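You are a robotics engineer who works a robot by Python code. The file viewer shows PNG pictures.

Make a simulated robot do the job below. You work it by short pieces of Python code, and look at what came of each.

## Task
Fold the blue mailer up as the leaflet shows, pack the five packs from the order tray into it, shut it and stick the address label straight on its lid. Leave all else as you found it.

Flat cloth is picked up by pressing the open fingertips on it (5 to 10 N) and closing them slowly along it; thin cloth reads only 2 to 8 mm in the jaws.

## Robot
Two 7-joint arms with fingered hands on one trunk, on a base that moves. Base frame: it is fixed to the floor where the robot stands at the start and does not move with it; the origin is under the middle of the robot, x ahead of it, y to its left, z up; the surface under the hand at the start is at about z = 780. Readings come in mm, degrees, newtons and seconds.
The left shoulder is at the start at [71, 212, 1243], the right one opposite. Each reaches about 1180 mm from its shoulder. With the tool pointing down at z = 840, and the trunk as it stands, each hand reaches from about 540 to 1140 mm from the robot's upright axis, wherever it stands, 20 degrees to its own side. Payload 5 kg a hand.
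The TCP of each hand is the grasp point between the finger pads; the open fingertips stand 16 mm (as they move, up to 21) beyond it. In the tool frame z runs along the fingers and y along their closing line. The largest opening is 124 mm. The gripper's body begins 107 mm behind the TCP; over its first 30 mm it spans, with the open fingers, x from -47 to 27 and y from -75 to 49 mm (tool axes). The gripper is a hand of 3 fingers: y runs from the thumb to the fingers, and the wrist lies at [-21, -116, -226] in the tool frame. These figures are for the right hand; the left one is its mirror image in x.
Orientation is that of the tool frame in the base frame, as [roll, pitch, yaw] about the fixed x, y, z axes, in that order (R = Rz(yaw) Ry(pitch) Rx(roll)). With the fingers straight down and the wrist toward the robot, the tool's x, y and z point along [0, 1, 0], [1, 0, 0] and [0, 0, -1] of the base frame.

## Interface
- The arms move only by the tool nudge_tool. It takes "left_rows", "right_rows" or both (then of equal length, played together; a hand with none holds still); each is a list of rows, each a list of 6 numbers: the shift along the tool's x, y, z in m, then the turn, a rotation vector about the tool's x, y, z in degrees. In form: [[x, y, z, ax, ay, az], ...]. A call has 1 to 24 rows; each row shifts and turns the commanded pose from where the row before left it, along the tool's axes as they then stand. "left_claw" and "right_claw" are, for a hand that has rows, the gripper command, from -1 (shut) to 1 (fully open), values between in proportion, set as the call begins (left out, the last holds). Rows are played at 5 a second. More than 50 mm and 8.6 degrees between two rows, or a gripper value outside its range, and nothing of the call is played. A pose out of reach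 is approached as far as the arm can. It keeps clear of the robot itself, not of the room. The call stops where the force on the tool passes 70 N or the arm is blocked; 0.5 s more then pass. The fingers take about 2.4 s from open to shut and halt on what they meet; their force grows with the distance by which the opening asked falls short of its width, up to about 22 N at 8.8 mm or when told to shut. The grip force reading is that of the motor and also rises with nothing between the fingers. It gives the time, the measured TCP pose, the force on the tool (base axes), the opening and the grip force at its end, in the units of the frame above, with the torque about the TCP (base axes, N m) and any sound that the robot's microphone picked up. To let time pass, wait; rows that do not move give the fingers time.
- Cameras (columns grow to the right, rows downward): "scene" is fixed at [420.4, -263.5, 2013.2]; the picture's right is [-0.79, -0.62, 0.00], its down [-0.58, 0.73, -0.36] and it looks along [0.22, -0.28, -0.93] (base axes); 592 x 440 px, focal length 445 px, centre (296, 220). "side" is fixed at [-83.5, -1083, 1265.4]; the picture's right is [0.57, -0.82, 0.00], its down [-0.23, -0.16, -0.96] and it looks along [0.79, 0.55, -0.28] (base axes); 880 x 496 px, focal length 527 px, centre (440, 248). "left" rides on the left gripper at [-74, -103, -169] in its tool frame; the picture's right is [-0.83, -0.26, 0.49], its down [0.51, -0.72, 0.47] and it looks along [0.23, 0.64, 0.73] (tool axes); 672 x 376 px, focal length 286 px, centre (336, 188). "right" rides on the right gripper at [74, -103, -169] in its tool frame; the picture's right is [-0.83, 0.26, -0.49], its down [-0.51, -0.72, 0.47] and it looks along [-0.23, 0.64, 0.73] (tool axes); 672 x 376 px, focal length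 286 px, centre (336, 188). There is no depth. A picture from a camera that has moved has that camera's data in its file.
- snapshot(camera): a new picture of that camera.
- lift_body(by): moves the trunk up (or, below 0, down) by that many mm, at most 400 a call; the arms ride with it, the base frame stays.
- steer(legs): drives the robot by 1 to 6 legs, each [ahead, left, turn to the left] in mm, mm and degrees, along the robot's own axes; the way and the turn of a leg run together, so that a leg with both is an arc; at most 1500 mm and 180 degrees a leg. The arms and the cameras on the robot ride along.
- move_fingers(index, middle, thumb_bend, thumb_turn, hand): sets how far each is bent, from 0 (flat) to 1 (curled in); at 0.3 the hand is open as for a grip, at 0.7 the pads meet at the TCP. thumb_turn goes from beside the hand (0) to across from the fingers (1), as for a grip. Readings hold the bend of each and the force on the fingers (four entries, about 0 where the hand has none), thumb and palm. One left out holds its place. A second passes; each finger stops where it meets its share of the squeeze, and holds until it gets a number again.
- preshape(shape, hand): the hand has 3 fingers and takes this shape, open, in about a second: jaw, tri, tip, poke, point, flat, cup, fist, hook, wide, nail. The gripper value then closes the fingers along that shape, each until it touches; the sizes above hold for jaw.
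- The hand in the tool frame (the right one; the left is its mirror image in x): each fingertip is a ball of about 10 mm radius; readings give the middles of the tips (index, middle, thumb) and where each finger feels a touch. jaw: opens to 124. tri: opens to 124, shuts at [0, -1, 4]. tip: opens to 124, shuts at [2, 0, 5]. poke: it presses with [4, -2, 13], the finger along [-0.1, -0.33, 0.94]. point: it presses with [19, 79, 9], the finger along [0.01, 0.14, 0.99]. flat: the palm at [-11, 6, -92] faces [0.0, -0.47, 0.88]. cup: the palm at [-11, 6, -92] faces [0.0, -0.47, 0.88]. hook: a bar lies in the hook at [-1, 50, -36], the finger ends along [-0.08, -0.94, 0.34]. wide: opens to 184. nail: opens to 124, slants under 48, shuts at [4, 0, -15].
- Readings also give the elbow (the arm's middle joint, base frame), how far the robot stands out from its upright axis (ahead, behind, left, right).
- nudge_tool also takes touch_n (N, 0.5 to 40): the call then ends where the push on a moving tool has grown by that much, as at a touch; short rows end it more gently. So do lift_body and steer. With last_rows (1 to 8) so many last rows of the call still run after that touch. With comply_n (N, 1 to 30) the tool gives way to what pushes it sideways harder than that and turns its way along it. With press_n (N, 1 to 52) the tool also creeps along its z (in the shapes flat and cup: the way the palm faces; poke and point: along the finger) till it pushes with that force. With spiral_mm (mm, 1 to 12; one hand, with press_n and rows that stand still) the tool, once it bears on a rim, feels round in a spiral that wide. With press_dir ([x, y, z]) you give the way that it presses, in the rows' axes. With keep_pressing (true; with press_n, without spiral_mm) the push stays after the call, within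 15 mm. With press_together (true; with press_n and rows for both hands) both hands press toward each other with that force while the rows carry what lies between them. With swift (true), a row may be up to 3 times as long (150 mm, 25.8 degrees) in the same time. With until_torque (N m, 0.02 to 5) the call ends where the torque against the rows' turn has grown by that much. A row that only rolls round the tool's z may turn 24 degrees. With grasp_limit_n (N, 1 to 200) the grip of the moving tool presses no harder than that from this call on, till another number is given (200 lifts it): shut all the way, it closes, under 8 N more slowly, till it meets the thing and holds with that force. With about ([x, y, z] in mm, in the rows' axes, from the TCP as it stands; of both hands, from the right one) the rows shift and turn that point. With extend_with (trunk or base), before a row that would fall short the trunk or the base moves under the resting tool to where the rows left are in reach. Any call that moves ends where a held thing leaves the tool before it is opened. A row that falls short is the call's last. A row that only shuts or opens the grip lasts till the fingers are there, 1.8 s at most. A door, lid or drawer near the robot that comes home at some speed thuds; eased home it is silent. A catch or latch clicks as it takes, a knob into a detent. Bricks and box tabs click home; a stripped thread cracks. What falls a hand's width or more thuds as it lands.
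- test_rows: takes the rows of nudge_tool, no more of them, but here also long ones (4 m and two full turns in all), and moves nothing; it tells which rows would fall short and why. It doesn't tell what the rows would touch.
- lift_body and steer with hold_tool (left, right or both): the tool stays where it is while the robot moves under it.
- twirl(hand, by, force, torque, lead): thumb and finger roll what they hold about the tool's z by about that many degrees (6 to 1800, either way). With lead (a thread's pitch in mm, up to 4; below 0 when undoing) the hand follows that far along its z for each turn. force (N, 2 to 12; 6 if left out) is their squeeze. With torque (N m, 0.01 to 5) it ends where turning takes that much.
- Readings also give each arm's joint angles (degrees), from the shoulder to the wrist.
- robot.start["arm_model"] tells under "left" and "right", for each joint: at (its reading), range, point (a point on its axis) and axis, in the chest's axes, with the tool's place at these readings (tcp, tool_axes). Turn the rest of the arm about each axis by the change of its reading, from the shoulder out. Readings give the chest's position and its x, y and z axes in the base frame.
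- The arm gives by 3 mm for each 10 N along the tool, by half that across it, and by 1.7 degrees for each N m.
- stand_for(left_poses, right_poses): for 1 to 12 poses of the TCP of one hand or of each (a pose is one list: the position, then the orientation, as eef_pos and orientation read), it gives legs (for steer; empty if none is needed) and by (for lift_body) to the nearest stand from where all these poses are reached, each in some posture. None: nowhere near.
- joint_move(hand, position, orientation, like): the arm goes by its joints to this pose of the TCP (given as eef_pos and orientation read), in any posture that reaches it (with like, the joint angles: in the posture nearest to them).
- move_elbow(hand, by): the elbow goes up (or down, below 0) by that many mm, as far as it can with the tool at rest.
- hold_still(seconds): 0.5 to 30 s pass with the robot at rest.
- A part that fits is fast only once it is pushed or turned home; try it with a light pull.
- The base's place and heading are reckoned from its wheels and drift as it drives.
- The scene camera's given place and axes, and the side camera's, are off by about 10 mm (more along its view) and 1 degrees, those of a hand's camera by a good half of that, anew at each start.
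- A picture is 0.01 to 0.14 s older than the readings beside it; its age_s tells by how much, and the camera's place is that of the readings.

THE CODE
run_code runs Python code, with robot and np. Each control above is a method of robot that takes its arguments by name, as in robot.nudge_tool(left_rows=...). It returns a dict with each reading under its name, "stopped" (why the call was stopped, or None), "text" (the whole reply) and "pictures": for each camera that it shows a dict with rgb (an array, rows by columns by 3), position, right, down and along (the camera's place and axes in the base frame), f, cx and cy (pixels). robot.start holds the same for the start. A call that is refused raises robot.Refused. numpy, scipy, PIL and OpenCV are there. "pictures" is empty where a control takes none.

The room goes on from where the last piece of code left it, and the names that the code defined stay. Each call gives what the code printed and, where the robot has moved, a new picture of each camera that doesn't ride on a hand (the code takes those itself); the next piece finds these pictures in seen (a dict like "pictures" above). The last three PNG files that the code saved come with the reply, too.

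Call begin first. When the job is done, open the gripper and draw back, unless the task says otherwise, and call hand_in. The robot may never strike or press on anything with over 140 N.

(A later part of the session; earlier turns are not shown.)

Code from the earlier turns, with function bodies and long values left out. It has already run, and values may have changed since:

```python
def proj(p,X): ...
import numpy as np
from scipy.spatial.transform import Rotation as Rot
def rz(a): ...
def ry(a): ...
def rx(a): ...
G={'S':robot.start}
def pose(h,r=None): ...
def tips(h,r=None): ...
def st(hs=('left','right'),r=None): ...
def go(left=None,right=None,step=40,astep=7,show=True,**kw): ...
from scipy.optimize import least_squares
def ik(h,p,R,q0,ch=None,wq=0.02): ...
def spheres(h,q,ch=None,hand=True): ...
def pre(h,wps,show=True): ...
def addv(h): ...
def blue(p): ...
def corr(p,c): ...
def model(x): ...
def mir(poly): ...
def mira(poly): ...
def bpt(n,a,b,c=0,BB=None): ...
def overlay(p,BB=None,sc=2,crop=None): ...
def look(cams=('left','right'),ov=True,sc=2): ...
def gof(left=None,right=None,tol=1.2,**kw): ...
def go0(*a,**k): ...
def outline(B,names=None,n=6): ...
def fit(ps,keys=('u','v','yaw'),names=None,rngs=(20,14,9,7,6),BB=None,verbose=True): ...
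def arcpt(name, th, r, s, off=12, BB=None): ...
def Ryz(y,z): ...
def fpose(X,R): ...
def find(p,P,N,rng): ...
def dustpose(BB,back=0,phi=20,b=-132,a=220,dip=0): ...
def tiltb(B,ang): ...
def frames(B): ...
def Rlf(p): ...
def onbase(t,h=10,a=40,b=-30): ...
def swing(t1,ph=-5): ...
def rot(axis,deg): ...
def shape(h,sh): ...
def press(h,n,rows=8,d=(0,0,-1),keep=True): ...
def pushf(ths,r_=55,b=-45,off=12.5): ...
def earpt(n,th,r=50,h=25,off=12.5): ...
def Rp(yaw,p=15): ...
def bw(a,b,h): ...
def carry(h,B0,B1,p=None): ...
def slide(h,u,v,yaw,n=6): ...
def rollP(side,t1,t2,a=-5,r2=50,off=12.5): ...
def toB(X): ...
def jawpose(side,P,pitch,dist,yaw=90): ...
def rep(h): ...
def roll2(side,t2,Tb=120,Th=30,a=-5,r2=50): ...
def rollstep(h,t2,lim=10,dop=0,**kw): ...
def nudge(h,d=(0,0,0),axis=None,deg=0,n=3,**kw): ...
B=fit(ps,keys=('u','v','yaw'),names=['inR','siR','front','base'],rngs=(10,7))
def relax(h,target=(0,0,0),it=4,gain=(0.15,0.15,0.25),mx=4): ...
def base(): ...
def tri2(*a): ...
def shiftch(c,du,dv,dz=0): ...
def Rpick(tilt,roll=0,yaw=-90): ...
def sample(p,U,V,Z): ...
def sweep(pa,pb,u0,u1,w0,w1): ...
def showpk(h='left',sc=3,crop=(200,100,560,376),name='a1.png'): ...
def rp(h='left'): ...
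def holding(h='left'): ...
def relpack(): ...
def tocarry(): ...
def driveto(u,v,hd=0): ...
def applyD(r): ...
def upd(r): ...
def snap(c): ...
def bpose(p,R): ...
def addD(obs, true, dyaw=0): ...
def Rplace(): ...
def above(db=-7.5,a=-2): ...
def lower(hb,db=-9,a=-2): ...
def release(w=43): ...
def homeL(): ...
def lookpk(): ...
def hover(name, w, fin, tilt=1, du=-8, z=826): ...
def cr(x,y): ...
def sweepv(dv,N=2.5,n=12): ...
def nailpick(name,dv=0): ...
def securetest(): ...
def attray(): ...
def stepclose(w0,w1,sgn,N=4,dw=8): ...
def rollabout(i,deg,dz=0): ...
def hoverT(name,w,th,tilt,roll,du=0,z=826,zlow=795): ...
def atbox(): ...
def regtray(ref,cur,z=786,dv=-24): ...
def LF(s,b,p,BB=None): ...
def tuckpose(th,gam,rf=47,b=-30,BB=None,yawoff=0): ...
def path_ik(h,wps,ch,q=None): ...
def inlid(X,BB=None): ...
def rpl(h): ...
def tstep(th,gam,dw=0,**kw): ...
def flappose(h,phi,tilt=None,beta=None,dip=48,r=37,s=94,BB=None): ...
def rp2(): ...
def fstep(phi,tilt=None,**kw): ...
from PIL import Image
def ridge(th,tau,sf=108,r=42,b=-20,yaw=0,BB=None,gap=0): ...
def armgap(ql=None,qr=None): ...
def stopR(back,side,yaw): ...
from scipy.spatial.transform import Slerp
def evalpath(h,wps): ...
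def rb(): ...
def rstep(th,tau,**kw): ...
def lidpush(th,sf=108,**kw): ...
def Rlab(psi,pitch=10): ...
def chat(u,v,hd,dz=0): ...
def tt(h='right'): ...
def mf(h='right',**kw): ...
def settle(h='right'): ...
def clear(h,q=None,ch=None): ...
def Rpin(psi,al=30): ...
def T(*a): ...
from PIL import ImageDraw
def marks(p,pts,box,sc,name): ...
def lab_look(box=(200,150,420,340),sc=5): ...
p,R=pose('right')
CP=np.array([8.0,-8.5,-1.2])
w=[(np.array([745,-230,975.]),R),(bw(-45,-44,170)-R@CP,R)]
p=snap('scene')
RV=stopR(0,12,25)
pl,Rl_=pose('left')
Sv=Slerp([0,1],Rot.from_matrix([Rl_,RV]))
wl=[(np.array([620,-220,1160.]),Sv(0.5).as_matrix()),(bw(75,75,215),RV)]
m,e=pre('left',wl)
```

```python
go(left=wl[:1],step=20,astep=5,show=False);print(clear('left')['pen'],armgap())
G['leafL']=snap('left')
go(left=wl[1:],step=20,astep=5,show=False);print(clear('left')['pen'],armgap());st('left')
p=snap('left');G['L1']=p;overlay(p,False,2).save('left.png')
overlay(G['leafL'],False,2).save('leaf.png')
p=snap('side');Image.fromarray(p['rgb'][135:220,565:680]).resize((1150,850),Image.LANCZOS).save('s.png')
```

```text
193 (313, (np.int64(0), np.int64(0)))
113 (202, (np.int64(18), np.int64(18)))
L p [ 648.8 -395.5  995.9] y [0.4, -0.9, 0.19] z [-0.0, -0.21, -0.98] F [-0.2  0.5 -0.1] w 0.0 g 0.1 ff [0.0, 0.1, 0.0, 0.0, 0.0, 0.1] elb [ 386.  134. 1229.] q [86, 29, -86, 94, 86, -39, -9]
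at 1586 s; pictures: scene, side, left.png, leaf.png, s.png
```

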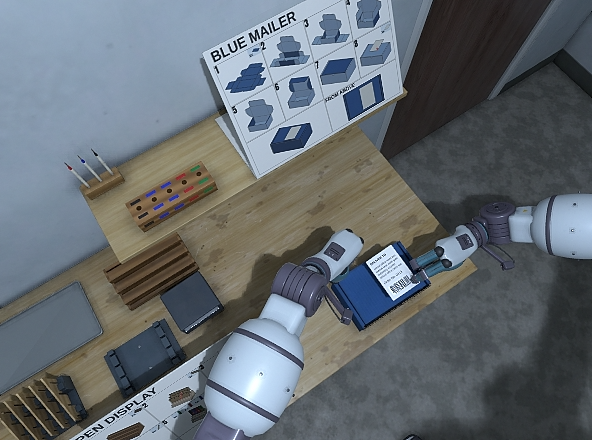

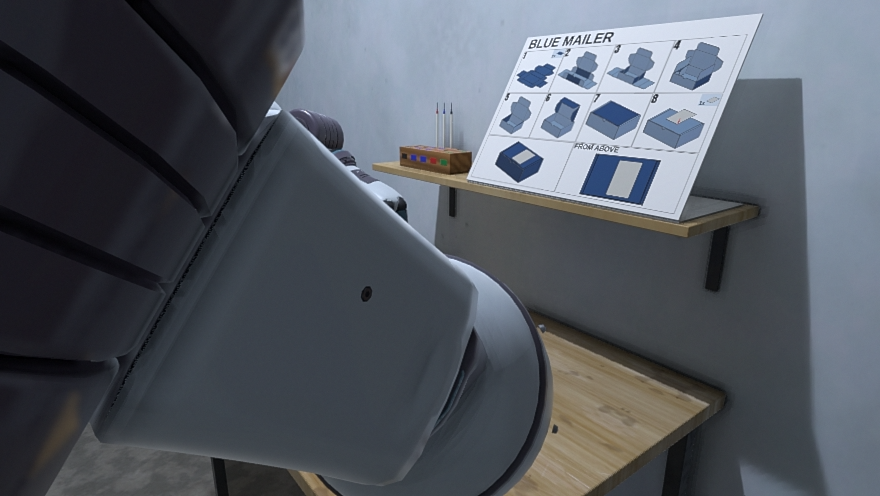

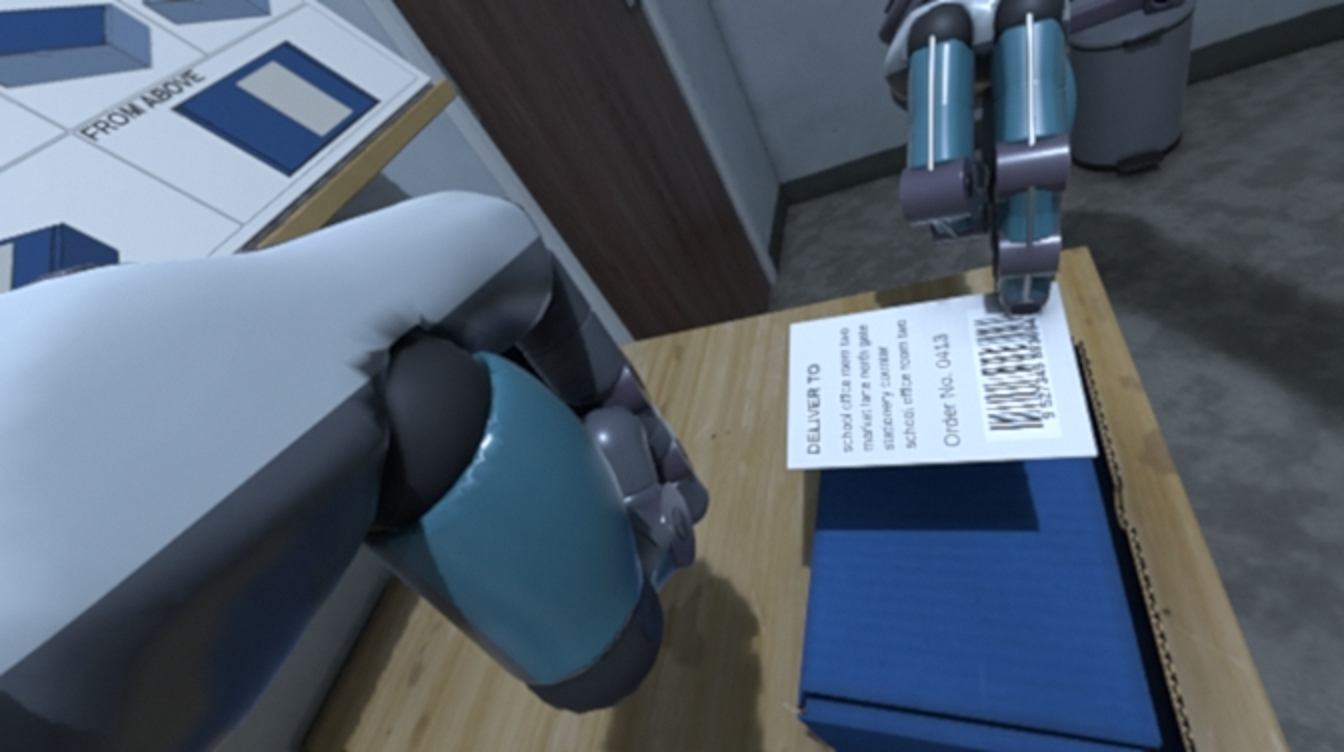

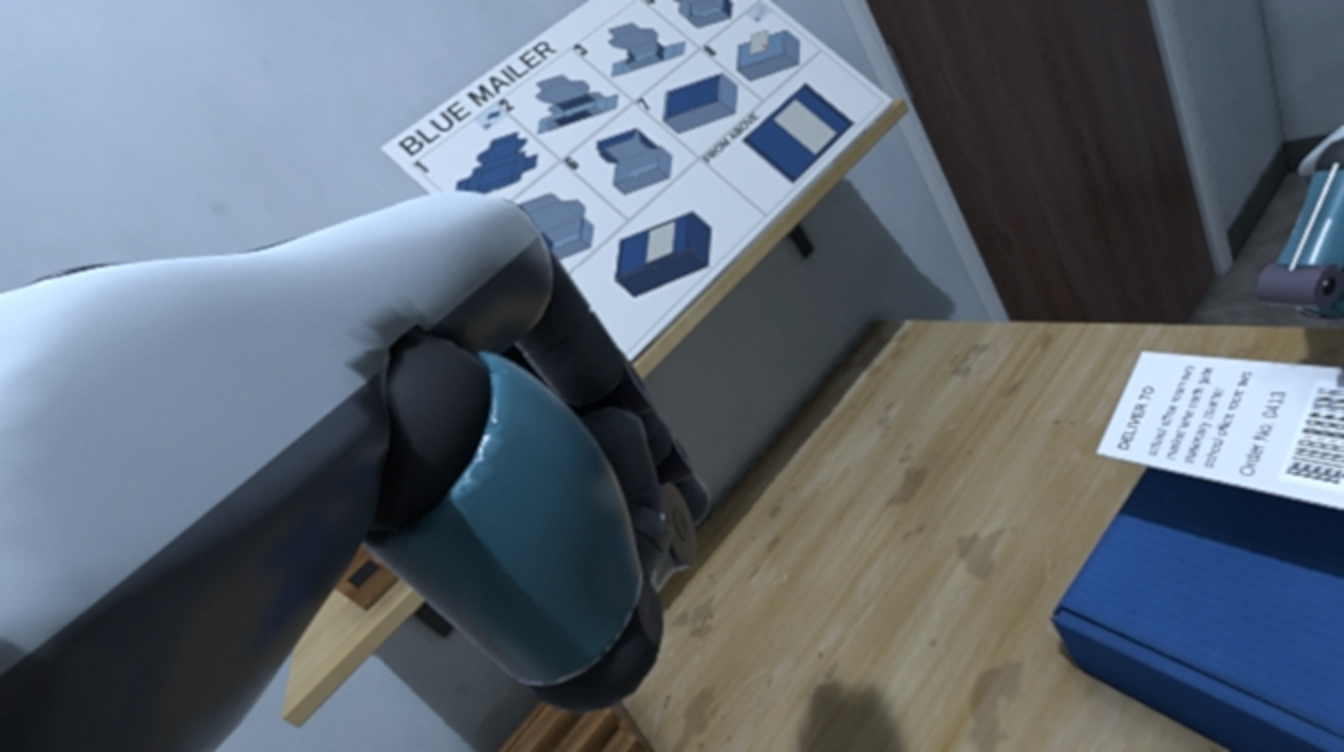

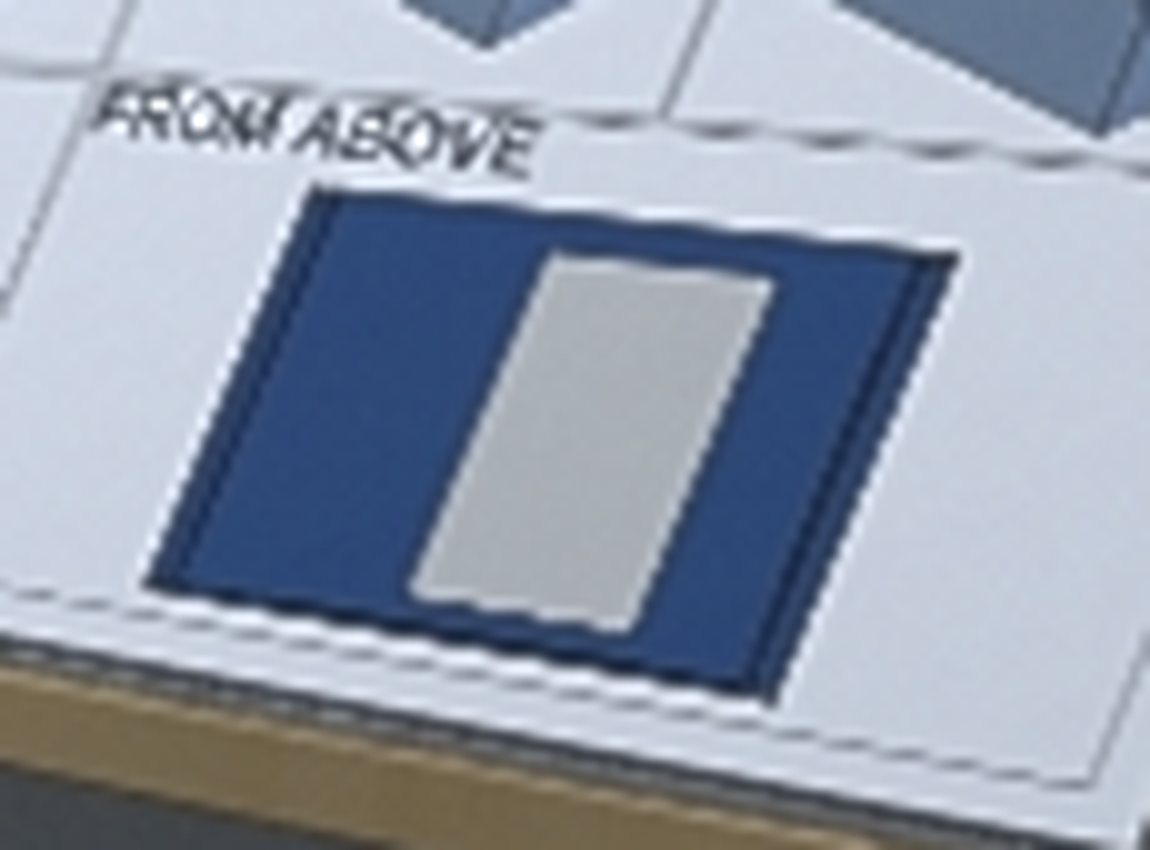

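```python
import cv2
H=cv2.getPerspectiveTransform(np.float32([[312,186],[962,254],[775,705],[142,585]]),np.float32([[70.5,109],[70.5,-109],[-70.5,-109],[-70.5,109]]))
lc=cv2.perspectiveTransform(np.float32([[[552,252],[777,280],[632,633],[408,592]]]),H)[0];print(lc.round(1),lc.mean(0))
from scipy.ndimage import map_coordinates
def labcorn(x,L=113,W=76):
    Rr=Rot.from_euler('xyz',x[3:6],degrees=True).as_matrix()
    return np.array([x[:3]+Rr@[sa*L/2,sb*W/2,0] for sa,sb in((1,1),(1,-1),(-1,-1),(-1,1))])  # BL,BR,FR,FL
def labedges(p,C,rng=6,n=22):
    g=p['rgb'].astype(float).min(2);uv=proj(p,C);cen=uv.mean(0);out=[]
    for i in range(4):
        a,b=uv[i],uv[(i+1)%4];t=(b-a)/np.linalg.norm(b-a);nn=np.array([t[1],-t[0]])
        if nn@((a+b)/2-cen)<0: nn=-nn
        for s in np.linspace(.06,.94,n):
            c=a+(b-a)*s
            if not(rng+2<c[0]<g.shape[1]-rng-2 and rng+2<c[1]<g.shape[0]-rng-2): continue
            k=np.arange(-rng,rng+.01,.25);pts=c+k[:,None]*nn
            v=np.mean([map_coordinates(g,[(pts+o*t)[:,1]-.5,(pts+o*t)[:,0]-.5],order=1) for o in(-1,0,1)],0)
            d=v[:-6]-v[6:];j=d.argmax()
            if d[j]>22 and v[j]>150:
                lo,hi=max(j-4,0),min(j+5,len(d));w=np.clip(d[lo:hi]-d[j]*.5,0,None);out.append((i,c+nn*((k[3:-3][lo:hi]*w).sum()/w.sum())))
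    return out
def labfit(ps,x0,L=113,W=76,free=False,rngs=(8,5,3)):
    x=np.r_[x0,L,W].astype(float)
    for rng in rngs:
        obs=[labedges(p,labcorn(x,x[6],x[7]),rng) for p in ps]
        def res(y):
            r=[];C=labcorn(y,y[6],y[7])
            for p,o in zip(ps,obs):
                uv=proj(p,C)
                for i,m in o:
                    a,b=uv[i],uv[(i+1)%4];t=(b-a)/np.linalg.norm(b-a);r.append((m-a)[0]*t[1]-(m-a)[1]*t[0])
            return np.r_[r,(y[6:]-[L,W])*(0.02 if free else 30),(y[:6]-x0)*0.01]
        s=least_squares(res,x,loss='soft_l1',f_scale=.4);x=s.x
    print('lab',x.round(1),[np.bincount([i for i,_ in o],minlength=4).tolist() for o in obs],np.median(np.abs(s.fun)).round(2));return x
L1,L0=G['L1'],G['leafL']
print(T((L1,790,323),(L0,1141,351)),T((L1,787,468),(L0,1098,454)))
pts=[(787,468),(790,323),(1057,281),(1097,456)]
s=least_squares(lambda x:(proj(L1,labcorn(x))-np.array(pts)/2).ravel(),np.array([570,-490,950,0,0,0.]));print(s.x.round(1),s.fun.round(1))
x=labfit([L1,L0],s.x,free=True);x1=labfit([L1],s.x);print(labcorn(x,x[6],x[7]).round(1),tips('right'))
```

```text
[[ 57.3  16.6]
 [ 56.4 -57.9]
 [-57.2 -58.6]
 [-57.1  16.8]] [ -0.2 -20.8]
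(array([ 621.5, -512.4,  964.2]), np.float64(0.2)) (array([ 627.7, -447.5,  935. ]), np.float64(0.1))
[ 568.2 -479.7  946.5  -15.2   -3.3   -1.2] [-0.   0.1  0.  -0.1  0.   0.1 -0.  -0.1]
lab [ 567.9 -477.8  948.4  -14.5   -3.    -1.1  112.3   76.1] [[22, 16, 22, 22], [22, 15, 0, 19]] 0.11
lab [ 568.  -478.7  947.2  -15.    -2.9   -1.2  113.    76. ] [[22, 16, 22, 22]] 0.04
[[ 625.2 -442.   941.9]
 [ 622.8 -515.7  960.8]
 [ 510.6 -513.5  955. ]
 [ 513.  -439.8  936. ]] [[ 523.1 -510.4  960.4]
 [ 535.8 -556.5  987.2]
 [ 523.4 -511.4  944.1]]
at 1586 s; pictures: none, as the robot has not moved
```

```python
BL_=fit([L1,L0],keys=('u','v','yaw'),BB=dict(B),rngs=(9,7,6))
overlay(L1,BL_,2).save('fit.png');print({k:B[k] for k in('u','v','yaw','front','lid')})
def labT(x): return np.array(x[:3]),Rot.from_euler('xyz',x[3:6],degrees=True).as_matrix()
def setgrip(x):
    c,Rr=labT(x);p,R=pose('right');G['grip']=(R.T@(c-p),R.T@Rr)
setgrip((x[:6]+x1[:6])/2)
def labpose(lift,roll=-23,a=1.0,b=-20.8,dyaw=0,BB=None):
    BB=BB or B;Rb=frames(BB)['base'][0];o=frames(BB)['base'][1]
    Rlid=Rb@ry(-1.2)@rz(dyaw)
    Rr=Rlid@rx(roll);E=bw(a,b+38,70.4+lift) if BB is B else None
    c=E-Rr@[0,38,0];cg,Rg=G['grip'];R=Rr@Rg.T
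    return (c-R@cg,R)
print(ry(-1.2).round(3),rx(-23).round(2))
wr=[labpose(40),labpose(8),labpose(0)];pre('right',wr);print(toB(wr[-1][0]),wr[-1][1].round(2))
RK=frames(B)['base'][0]@Rpin(-45,62);TK=np.array([-4,-2,13.])
def pokepose(a,b,h,R=None):
    R=RK if R is None else R;return (bw(a,b,h)-R@TK,R)
wl=[pokepose(20,40,150),pokepose(0,6,80)];pre('left',wl)
qr=np.array(G['S']['right_joint angles']);qr=ik('right',*wr[-1],qr)[0];ql=np.array(G['S']['left_joint angles']);ql=ik('left',*wl[0],ql)[0];ql=ik('left',*wl[1],ql)[0];print(armgap(ql,qr));tt('left')
```

```text
fit {'u': 570.3, 'v': -470.1, 'yaw': -3.0} [30, 38] 0.31
{'u': 570.36683410416, 'v': -468.5586799976284, 'yaw': -2.030772317605071, 'front': 87, 'lid': 91}
[[ 1. -0. -0.]
 [ 0.  1. -0.]
 [ 0.  0.  1.]] [[ 1.  -0.   0. ]
 [ 0.   0.9  0.4]
 [-0.  -0.4  0.9]]
pre right {'pen': 431, 'shelf': 318, 'leaf': 334, 'table': 109, 'gel': 1196, 'up': 871, 'div': 896, 'wall': 518, 'box': 68, 'disp': 529} ikerr 0.0 q [  79.   65. -110.   91.   16.   52.   42.]
[-34.2 -44.6 101.1] [[-1.   0.1  0.1]
 [ 0.2  0.7  0.7]
 [ 0.   0.7 -0.7]]
pre left {'pen': 110, 'shelf': 226, 'leaf': 236, 'table': 156, 'gel': 724, 'up': 216, 'div': 387, 'wall': 436, 'box': 80, 'disp': 327} ikerr 0.0 q [ 48.  25. -67. 106.  14. -36.  31.]
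(107, (np.int64(18), np.int64(18)))
I [-5.3  1.4  4. ] M [ 12.8  -4.  -56. ] T [ -8.8  -4.7 -49.7] d 54.2 tilt -84.0 roll 4.0 [0.71, 0.93, 1.0, 1.0] [0.0, 0.1, 0.0, 0.0, 0.0, 0.1] 0.0 poke
at 1586 s; pictures: fit.png
```

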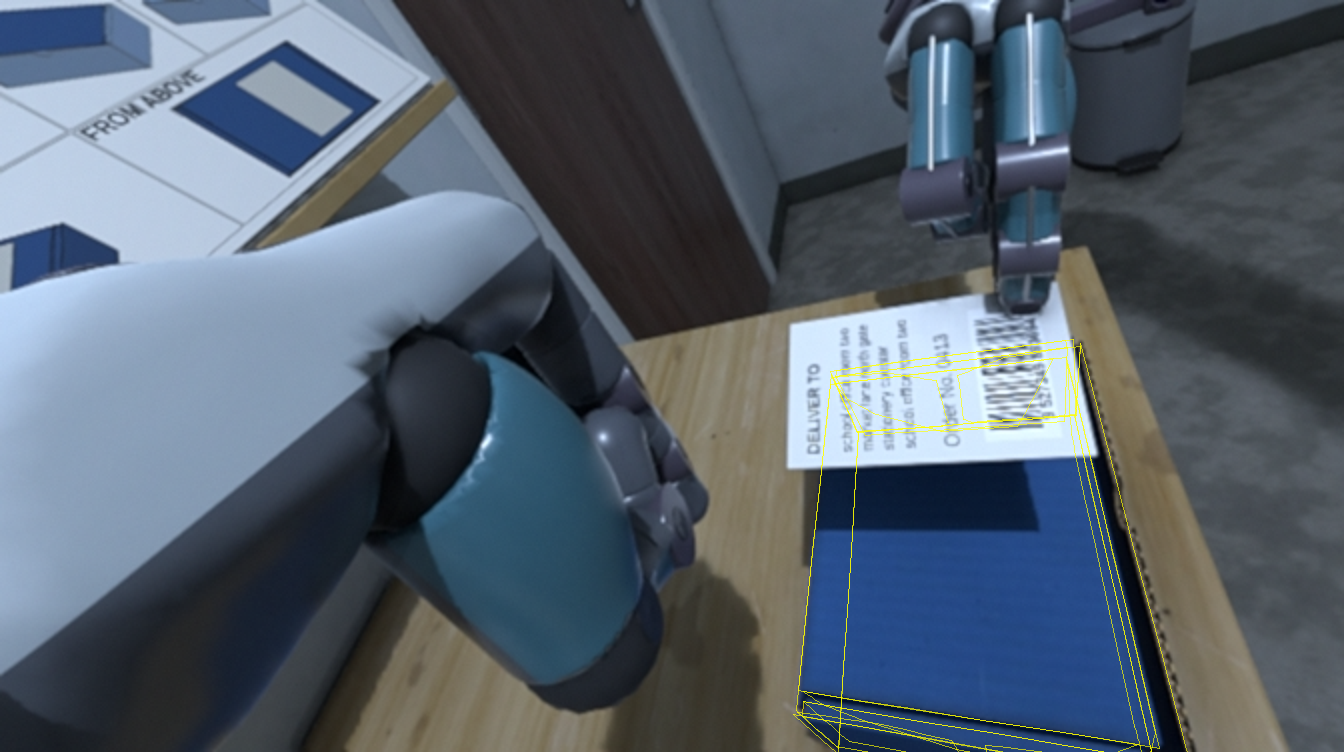

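```python
B.update(u=570.3,v=-469.6,yaw=-2.6)
RK=frames(B)['base'][0]@Rpin(-45,62)
go(right=[labpose(45)],step=6,astep=2,show=False);go(right=[labpose(12)],step=4,show=False,touch_n=3);tt()
go(left=[pokepose(75,30,170,frames(B)['base'][0]@Rpin(-60,82))],step=15,astep=4,show=False);print(armgap(),clear('left')['pen'])
L2=snap('left')
def labnow():
    p,R=pose('right');cg,Rg=G['grip'];return np.r_[p+R@cg,Rot.from_matrix(R@Rg).as_euler('xyz',degrees=True)]
x0=labnow();print(x0.round(1));x2=labfit([L2],x0)
B2=fit([L2],keys=('u','v','yaw'),BB=dict(B),rngs=(7,6,5))
def show_lab(p,x,BB,name,sc=2):
    im=overlay(p,BB,sc);d=ImageDraw.Draw(im);uv=proj(p,labcorn(x))*sc;d.line([tuple(u) for u in uv]+[tuple(uv[0])],fill=(255,0,0));im.save(name)
show_lab(L2,x2,B2,'fit.png');overlay(L2,False,2).save('left.png')
def inB(X,BB):
    R,t=frames(BB)['base'];return ((np.array(X)-t)@R).round(1)
print(inB(labcorn(x2),B2))
look(('right',),ov=False)
```

```text
I [ 8.3 -1.6 -5.4] M [-11.6  -4.4 -56.4] T [  7.8 -15.5   3.1] d 16.3 tilt 31.0 roll 2.0 [0.75, 0.93, 0.66, 0.98] [8.6, 0.0, 0.0, 0.1, 8.6, 0.1] 1.0 fingers
(162, (np.int64(18), np.int64(18))) 112
[ 567.9 -486.9  880.5  -23.1   -1.1   -2.6]
lab [ 568.6 -490.6  878.8  -23.3   -1.5   -2.6  113.    76. ] [[21, 7, 16, 14]] 0.05
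fit {'u': 569.1, 'v': -471.1, 'yaw': -2.7} [31] 0.09
[[ 57.2  15.5  83.2]
 [ 56.5 -54.3 113.3]
 [-56.5 -54.4 110.4]
 [-55.8  15.3  80.3]]
at 1591 s; pictures: scene, side, fit.png, left.png, right.png
```

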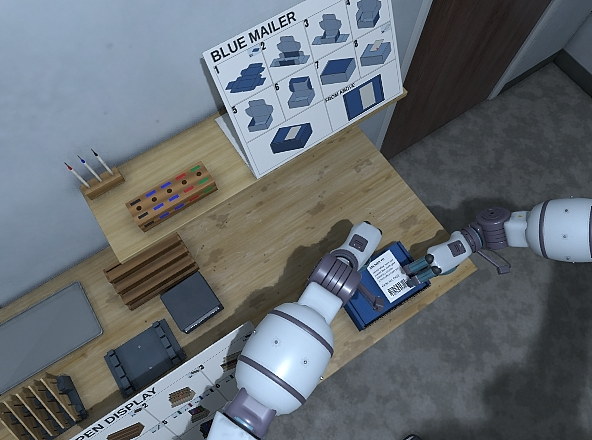

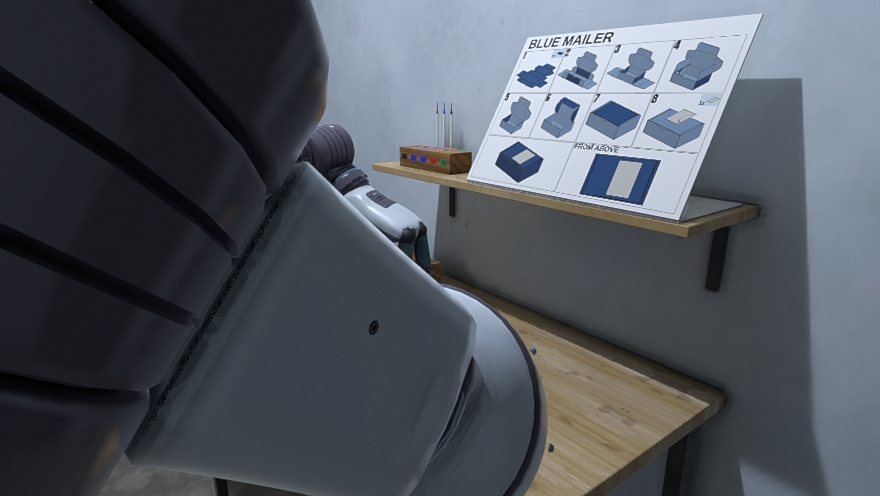

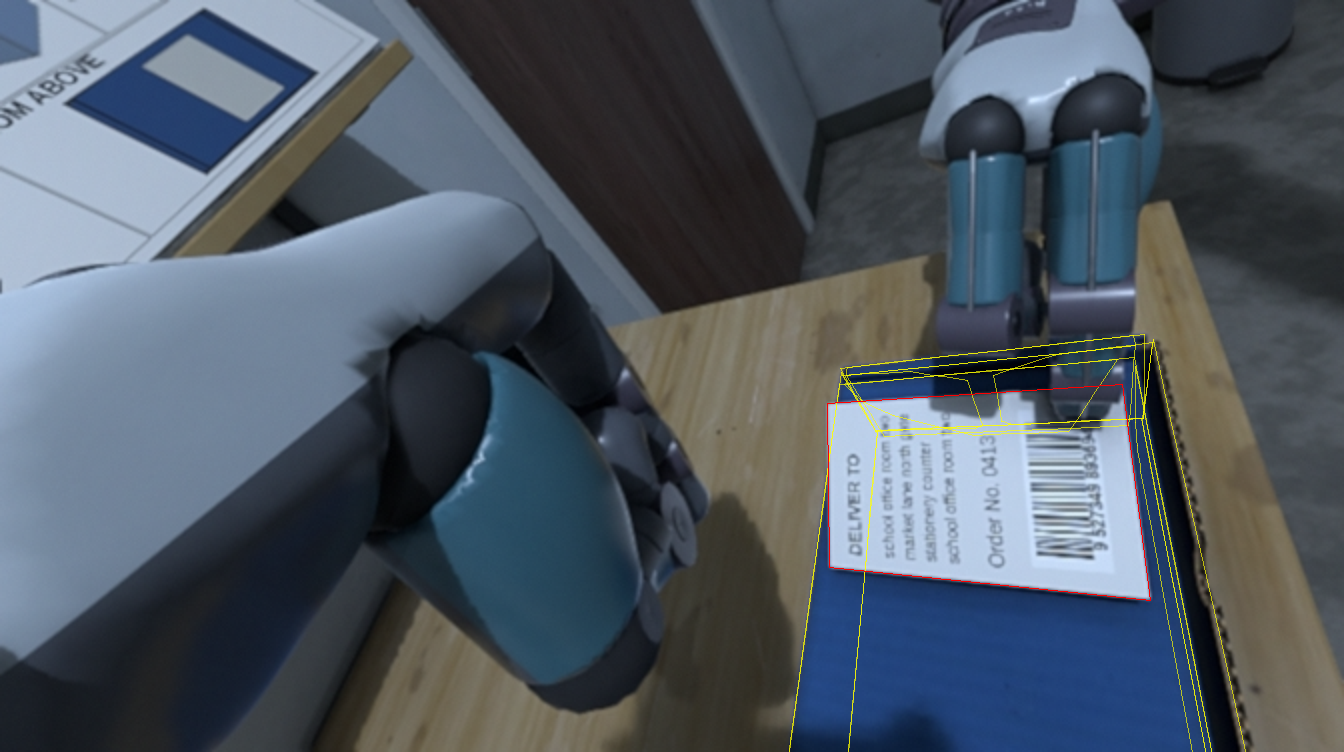

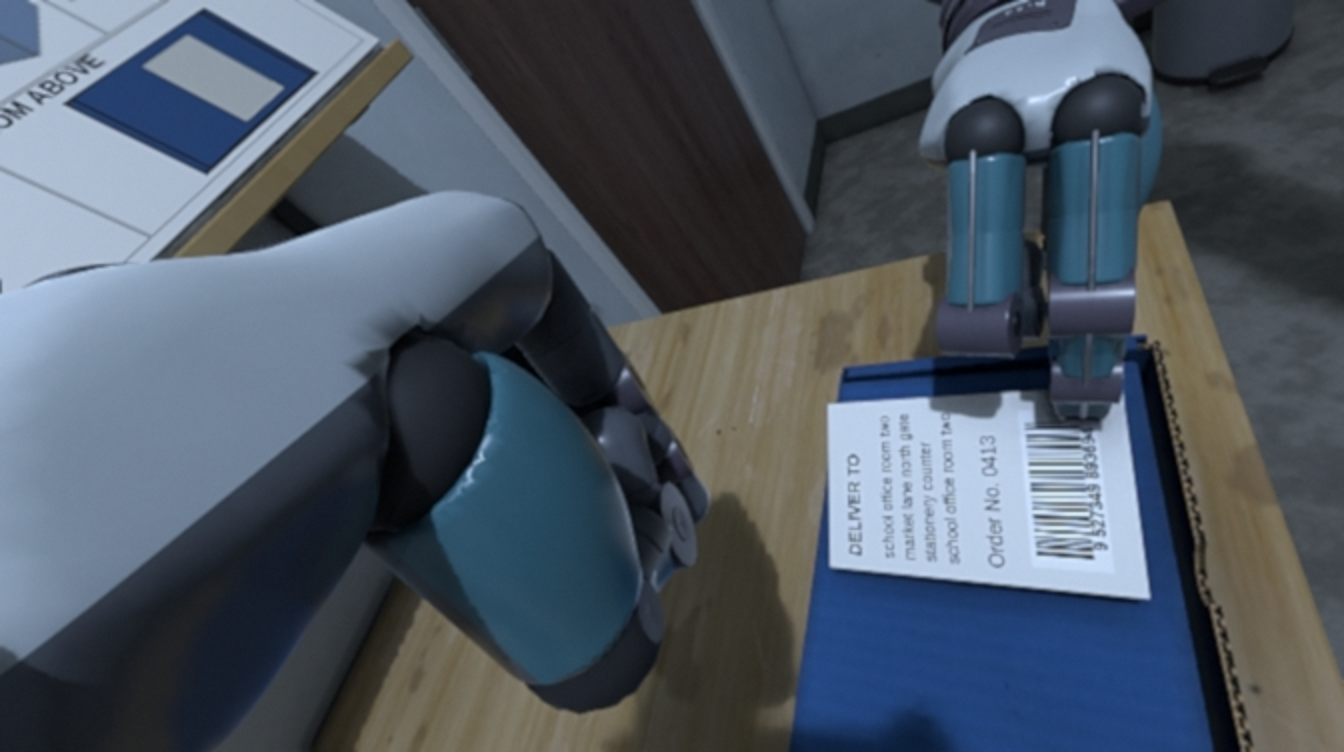

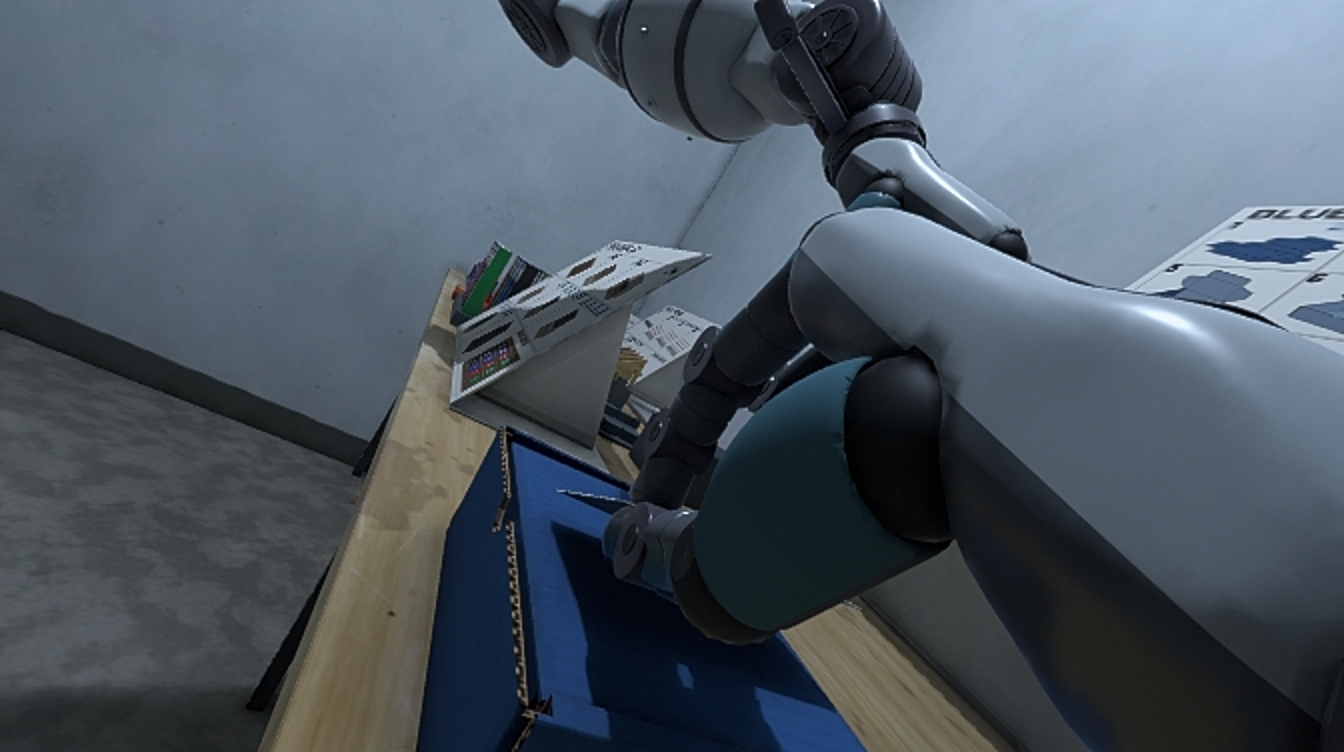

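```python
go(right=[labpose(3.5,b=-19.3,a=1.3)],step=2,show=False,touch_n=2);print(G['S']['stopped']);tt()
go(left=[pokepose(15,25,135),pokepose(-5,9,98)],step=8,astep=3,show=False,touch_n=3);print(G['S']['stopped'],armgap(),clear('left')['pen']);rb()
L3=snap('left');x0=labnow();x3=labfit([L3],x0);B3=fit([L3],keys=('u','v','yaw'),BB=dict(B),rngs=(7,6,5));print(x0.round(1));print(inB(labcorn(x3),B3))
overlay(L3,False,2).save('left.png')
def rz_look():
    p=snap('right');G['right']=p;Image.fromarray(p['rgb'][200:340,230:410]).resize((1260,980),Image.LANCZOS).save('v1.png')
rz_look()
```

```text
None
I [ 8.3 -1.6 -5.4] M [-11.6  -4.4 -56.4] T [  7.8 -15.5   3.1] d 16.3 tilt 31.0 roll 2.0 [0.75, 0.93, 0.66, 0.98] [8.6, 0.0, 0.0, 0.1, 8.6, 0.0] 1.0 fingers
None (114, (np.int64(18), np.int64(18))) 152
   l I [ -6.5  10.4 108.1] M [-16.7  46.6 158.6] T [-30.4  29.7 152.8] F [ 0.5  0.2 -0.3] ff [0.0, 0.0, 0.0] w 0.0
   r I [-41.1 -47.2 106.7] M [-27.2 -89.  139.4] T [-41.2 -50.6  90.7] F [ 0.1 -0.1 -0.2] ff [8.5, 0.1, 8.6] w 1.0
lab [ 570.5 -491.3  868.1  -23.    -1.6   -2.8  113.    76. ] [[5, 7, 12, 5]] 0.03
fit {'u': 567.1, 'v': -471.0, 'yaw': -2.5} [51] 0.16
[ 572.6 -486.6  870.4  -22.9   -1.5   -2.9]
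[[ 61.3  14.6  72.8]
 [ 60.1 -55.4 102.5]
 [-52.8 -54.7  99.4]
 [-51.6  15.2  69.7]]
at 1599 s; pictures: scene, side, left.png, v1.png
```

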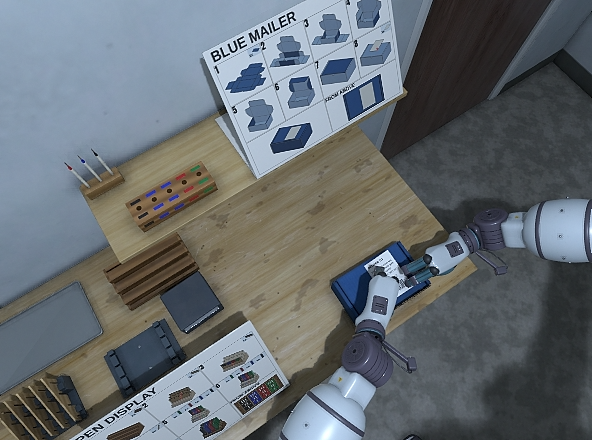

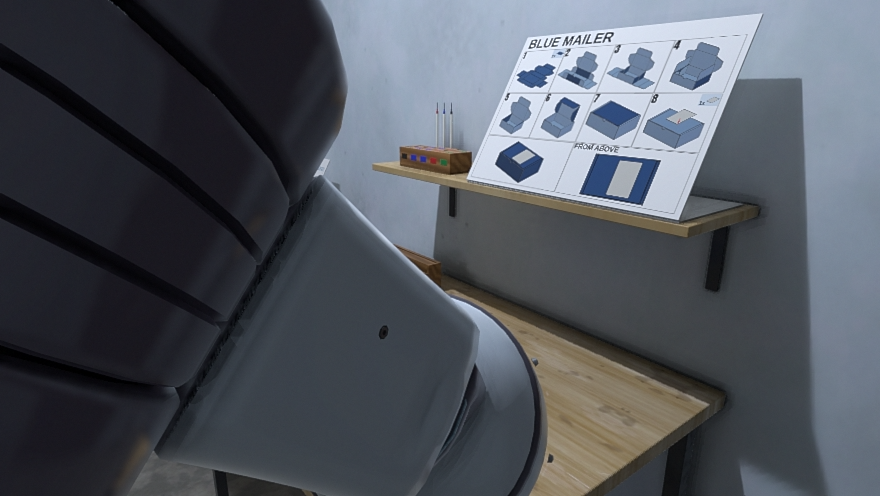

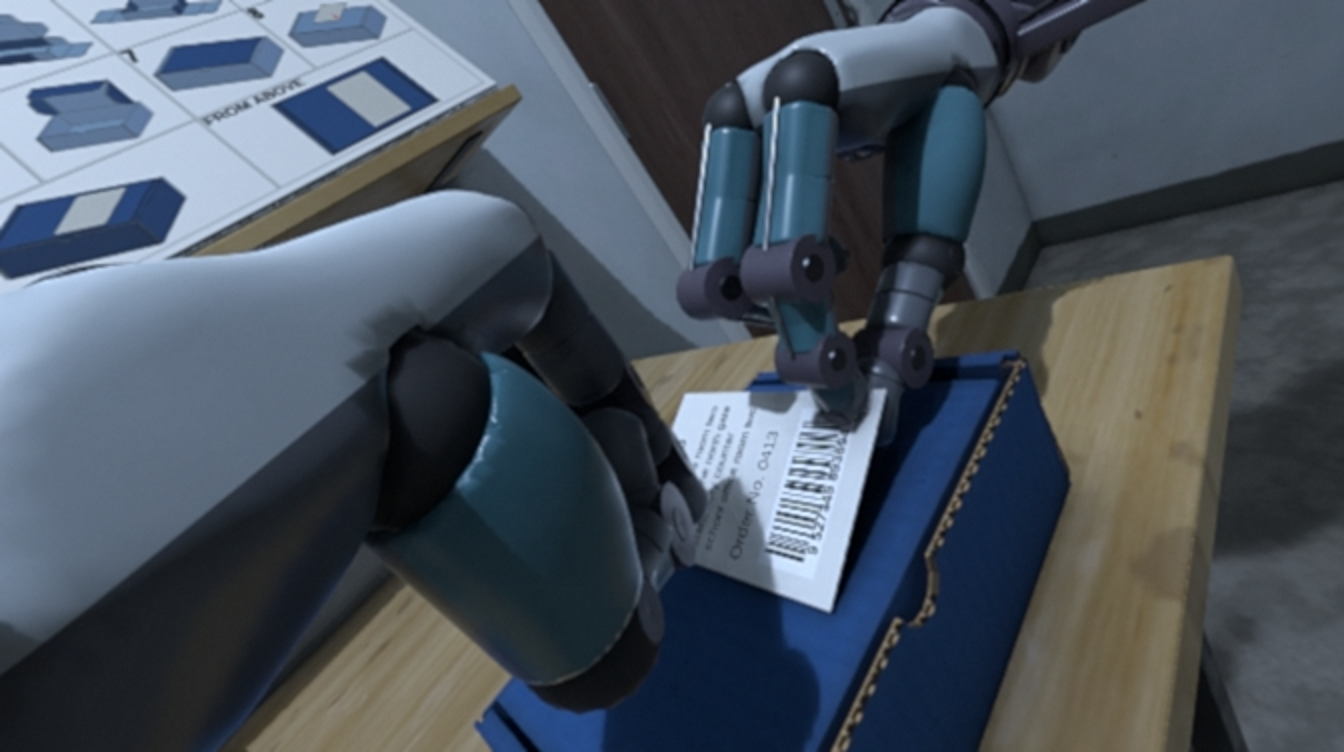

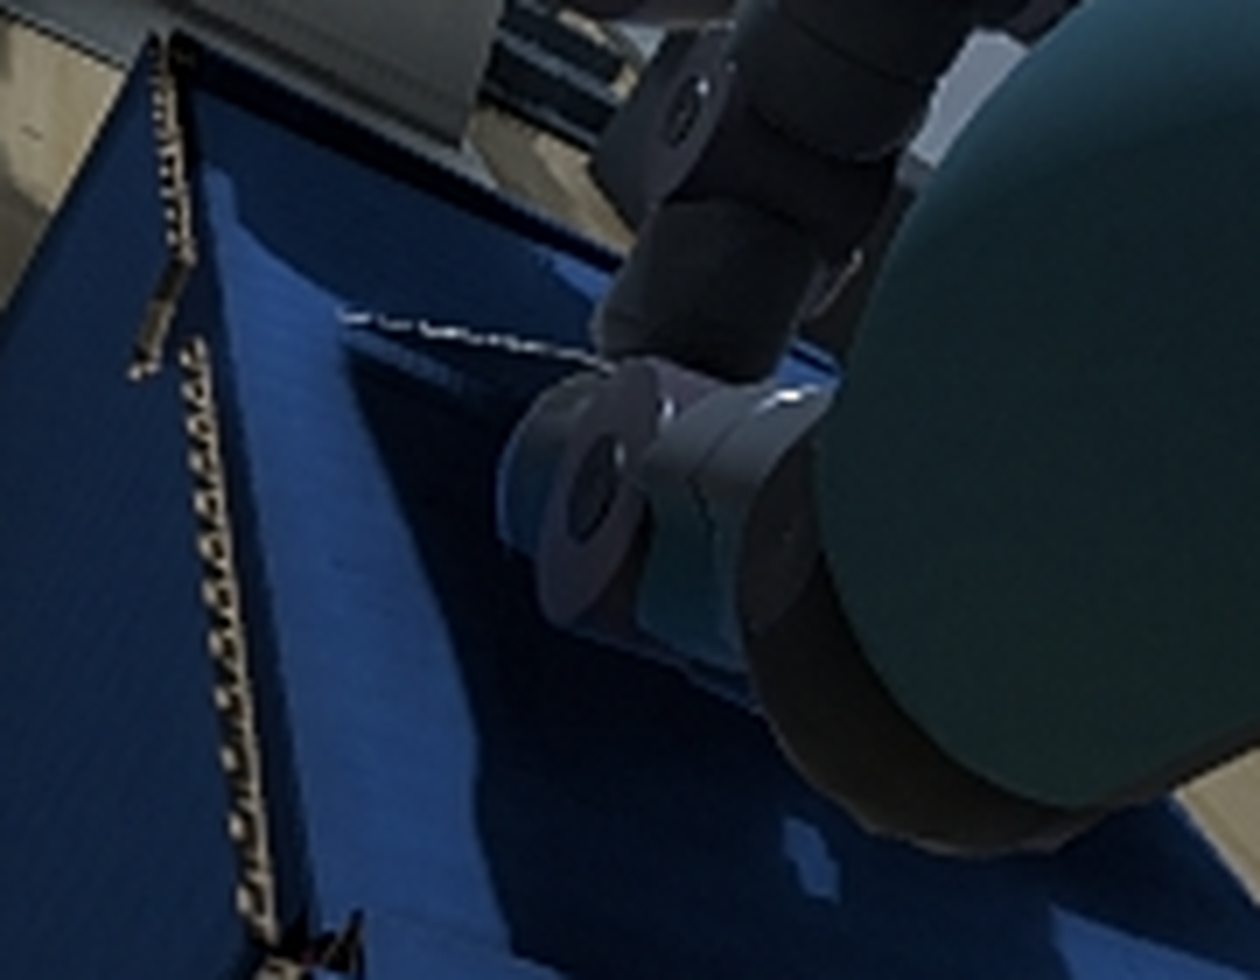

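```python
Rb=frames(B)['base'][0]
nudge('right',Rb@[-3.6,2,0.5],n=4);upd(robot.hold_still(seconds=0.6))
L3=snap('left');x0=labnow();x3=labfit([L3],x0);B3=fit([L3],keys=('u','v','yaw'),BB=dict(B),rngs=(7,6,5));print(x0.round(1));print(inB(labcorn(x3),B3))
show_lab(L3,x3,B3,'fit.png');rz_look()
```

```text
lab [ 567.7 -489.9  867.7  -23.4   -2.    -2.9  113.    76. ] [[5, 7, 15, 6]] 0.03
fit {'u': 567.1, 'v': -471.0, 'yaw': -2.6} [50] 0.16
[ 568.9 -485.9  870.6  -22.9   -1.5   -2.9]
[[ 58.6  15.8  72.6]
 [ 57.1 -54.  102.7]
 [-55.8 -53.3  98.9]
 [-54.3  16.4  68.7]]
at 1600 s; pictures: scene, side, fit.png, v1.png
```

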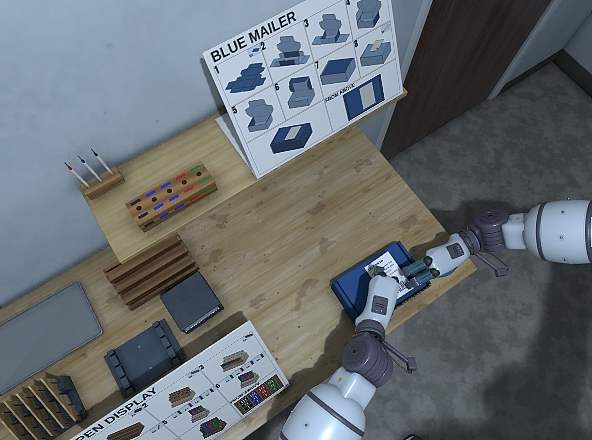

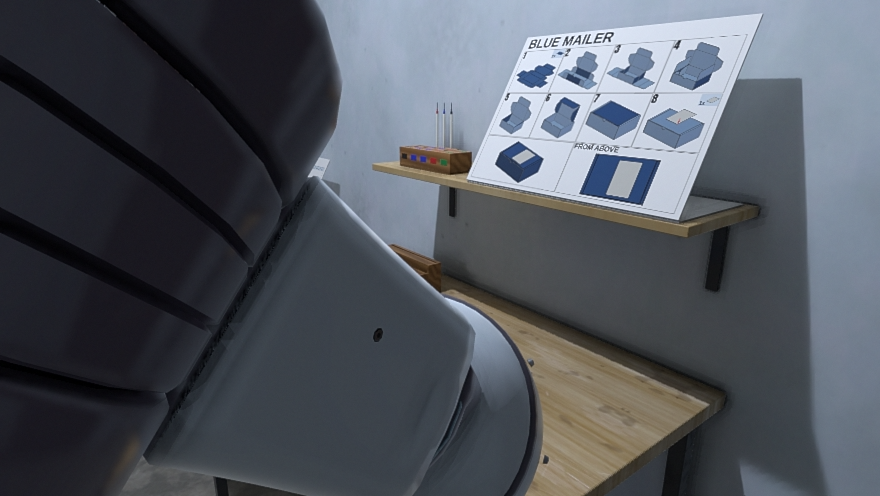

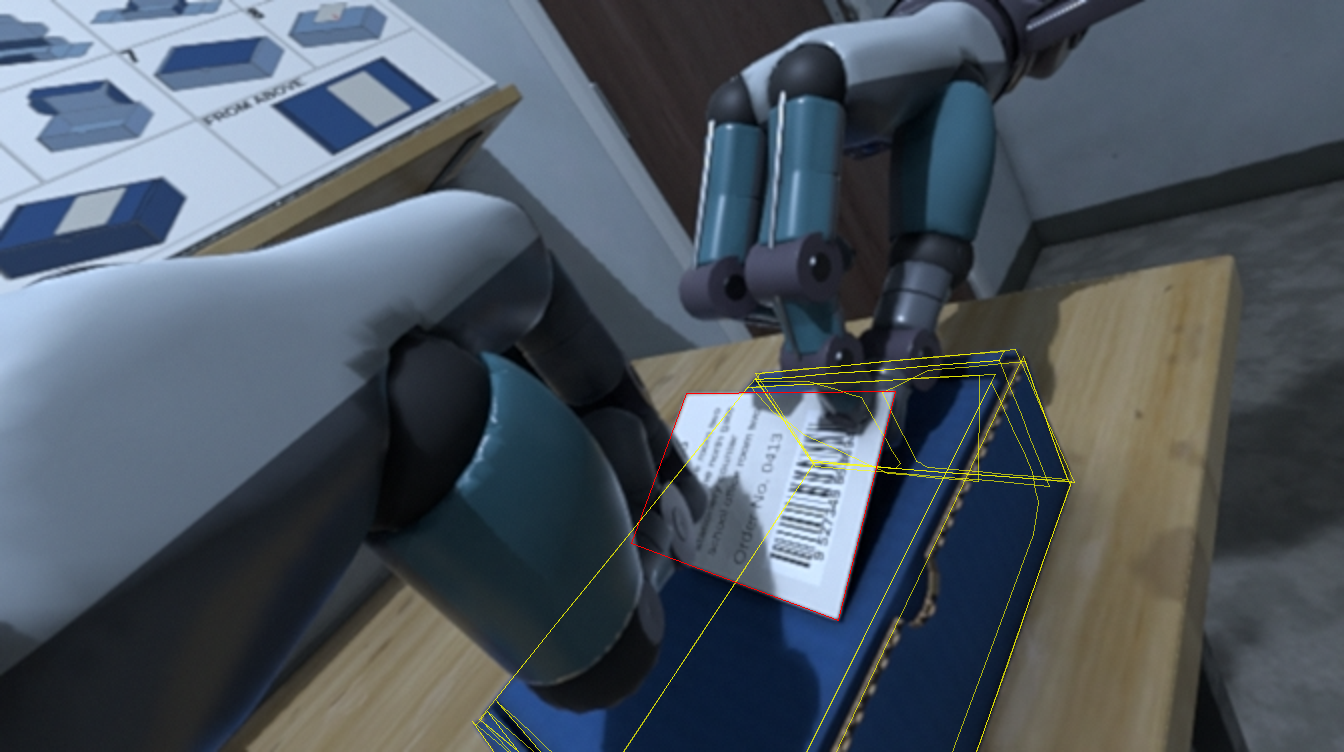

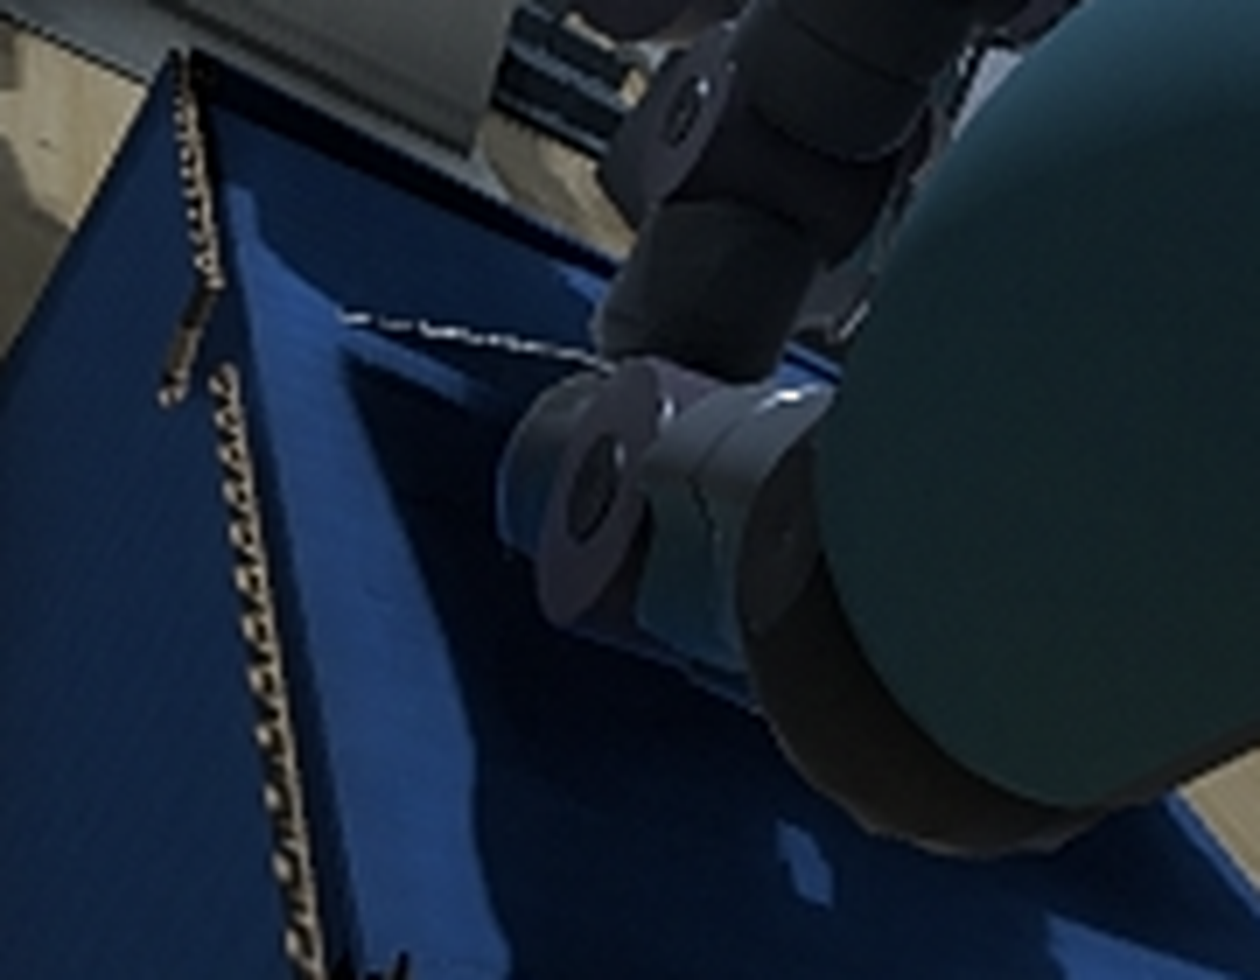

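```python
nudge('right',(0,0.3,-5.5),n=8,touch_n=2.5);r=upd(robot.hold_still(seconds=0.8));print(r['right_mean force'],r['right_finger forces']);tt()
L3=snap('left');x0=labnow();x3=labfit([L3],x0);print(x0.round(1));print(inB(labcorn(x3),B3))
overlay(L3,False,2).save('left.png');rz_look()
```

```text
[-0.3, -0.59, 0.72] [9.9, 0.0, 0.0, 0.0, 9.3, 0.0]
I [ 8.3 -1.6 -5.4] M [-11.6  -4.4 -56.4] T [  7.8 -15.5   3.1] d 16.3 tilt 31.0 roll 2.0 [0.75, 0.93, 0.66, 0.98] [9.9, 0.0, 0.0, 0.0, 9.3, 0.0] 1.0 fingers
lab [ 566.6 -489.1  865.4  -20.8   -2.5   -3.   113.    76. ] [[6, 6, 7, 2]] 0.03
[ 568.4 -485.7  864.8  -22.9   -1.5   -2.9]
[[ 57.5  17.1  72.4]
 [ 55.9 -54.   99.4]
 [-57.  -53.2  94.4]
 [-55.4  17.8  67.4]]
at 1603 s; pictures: scene, side, left.png, v1.png
```

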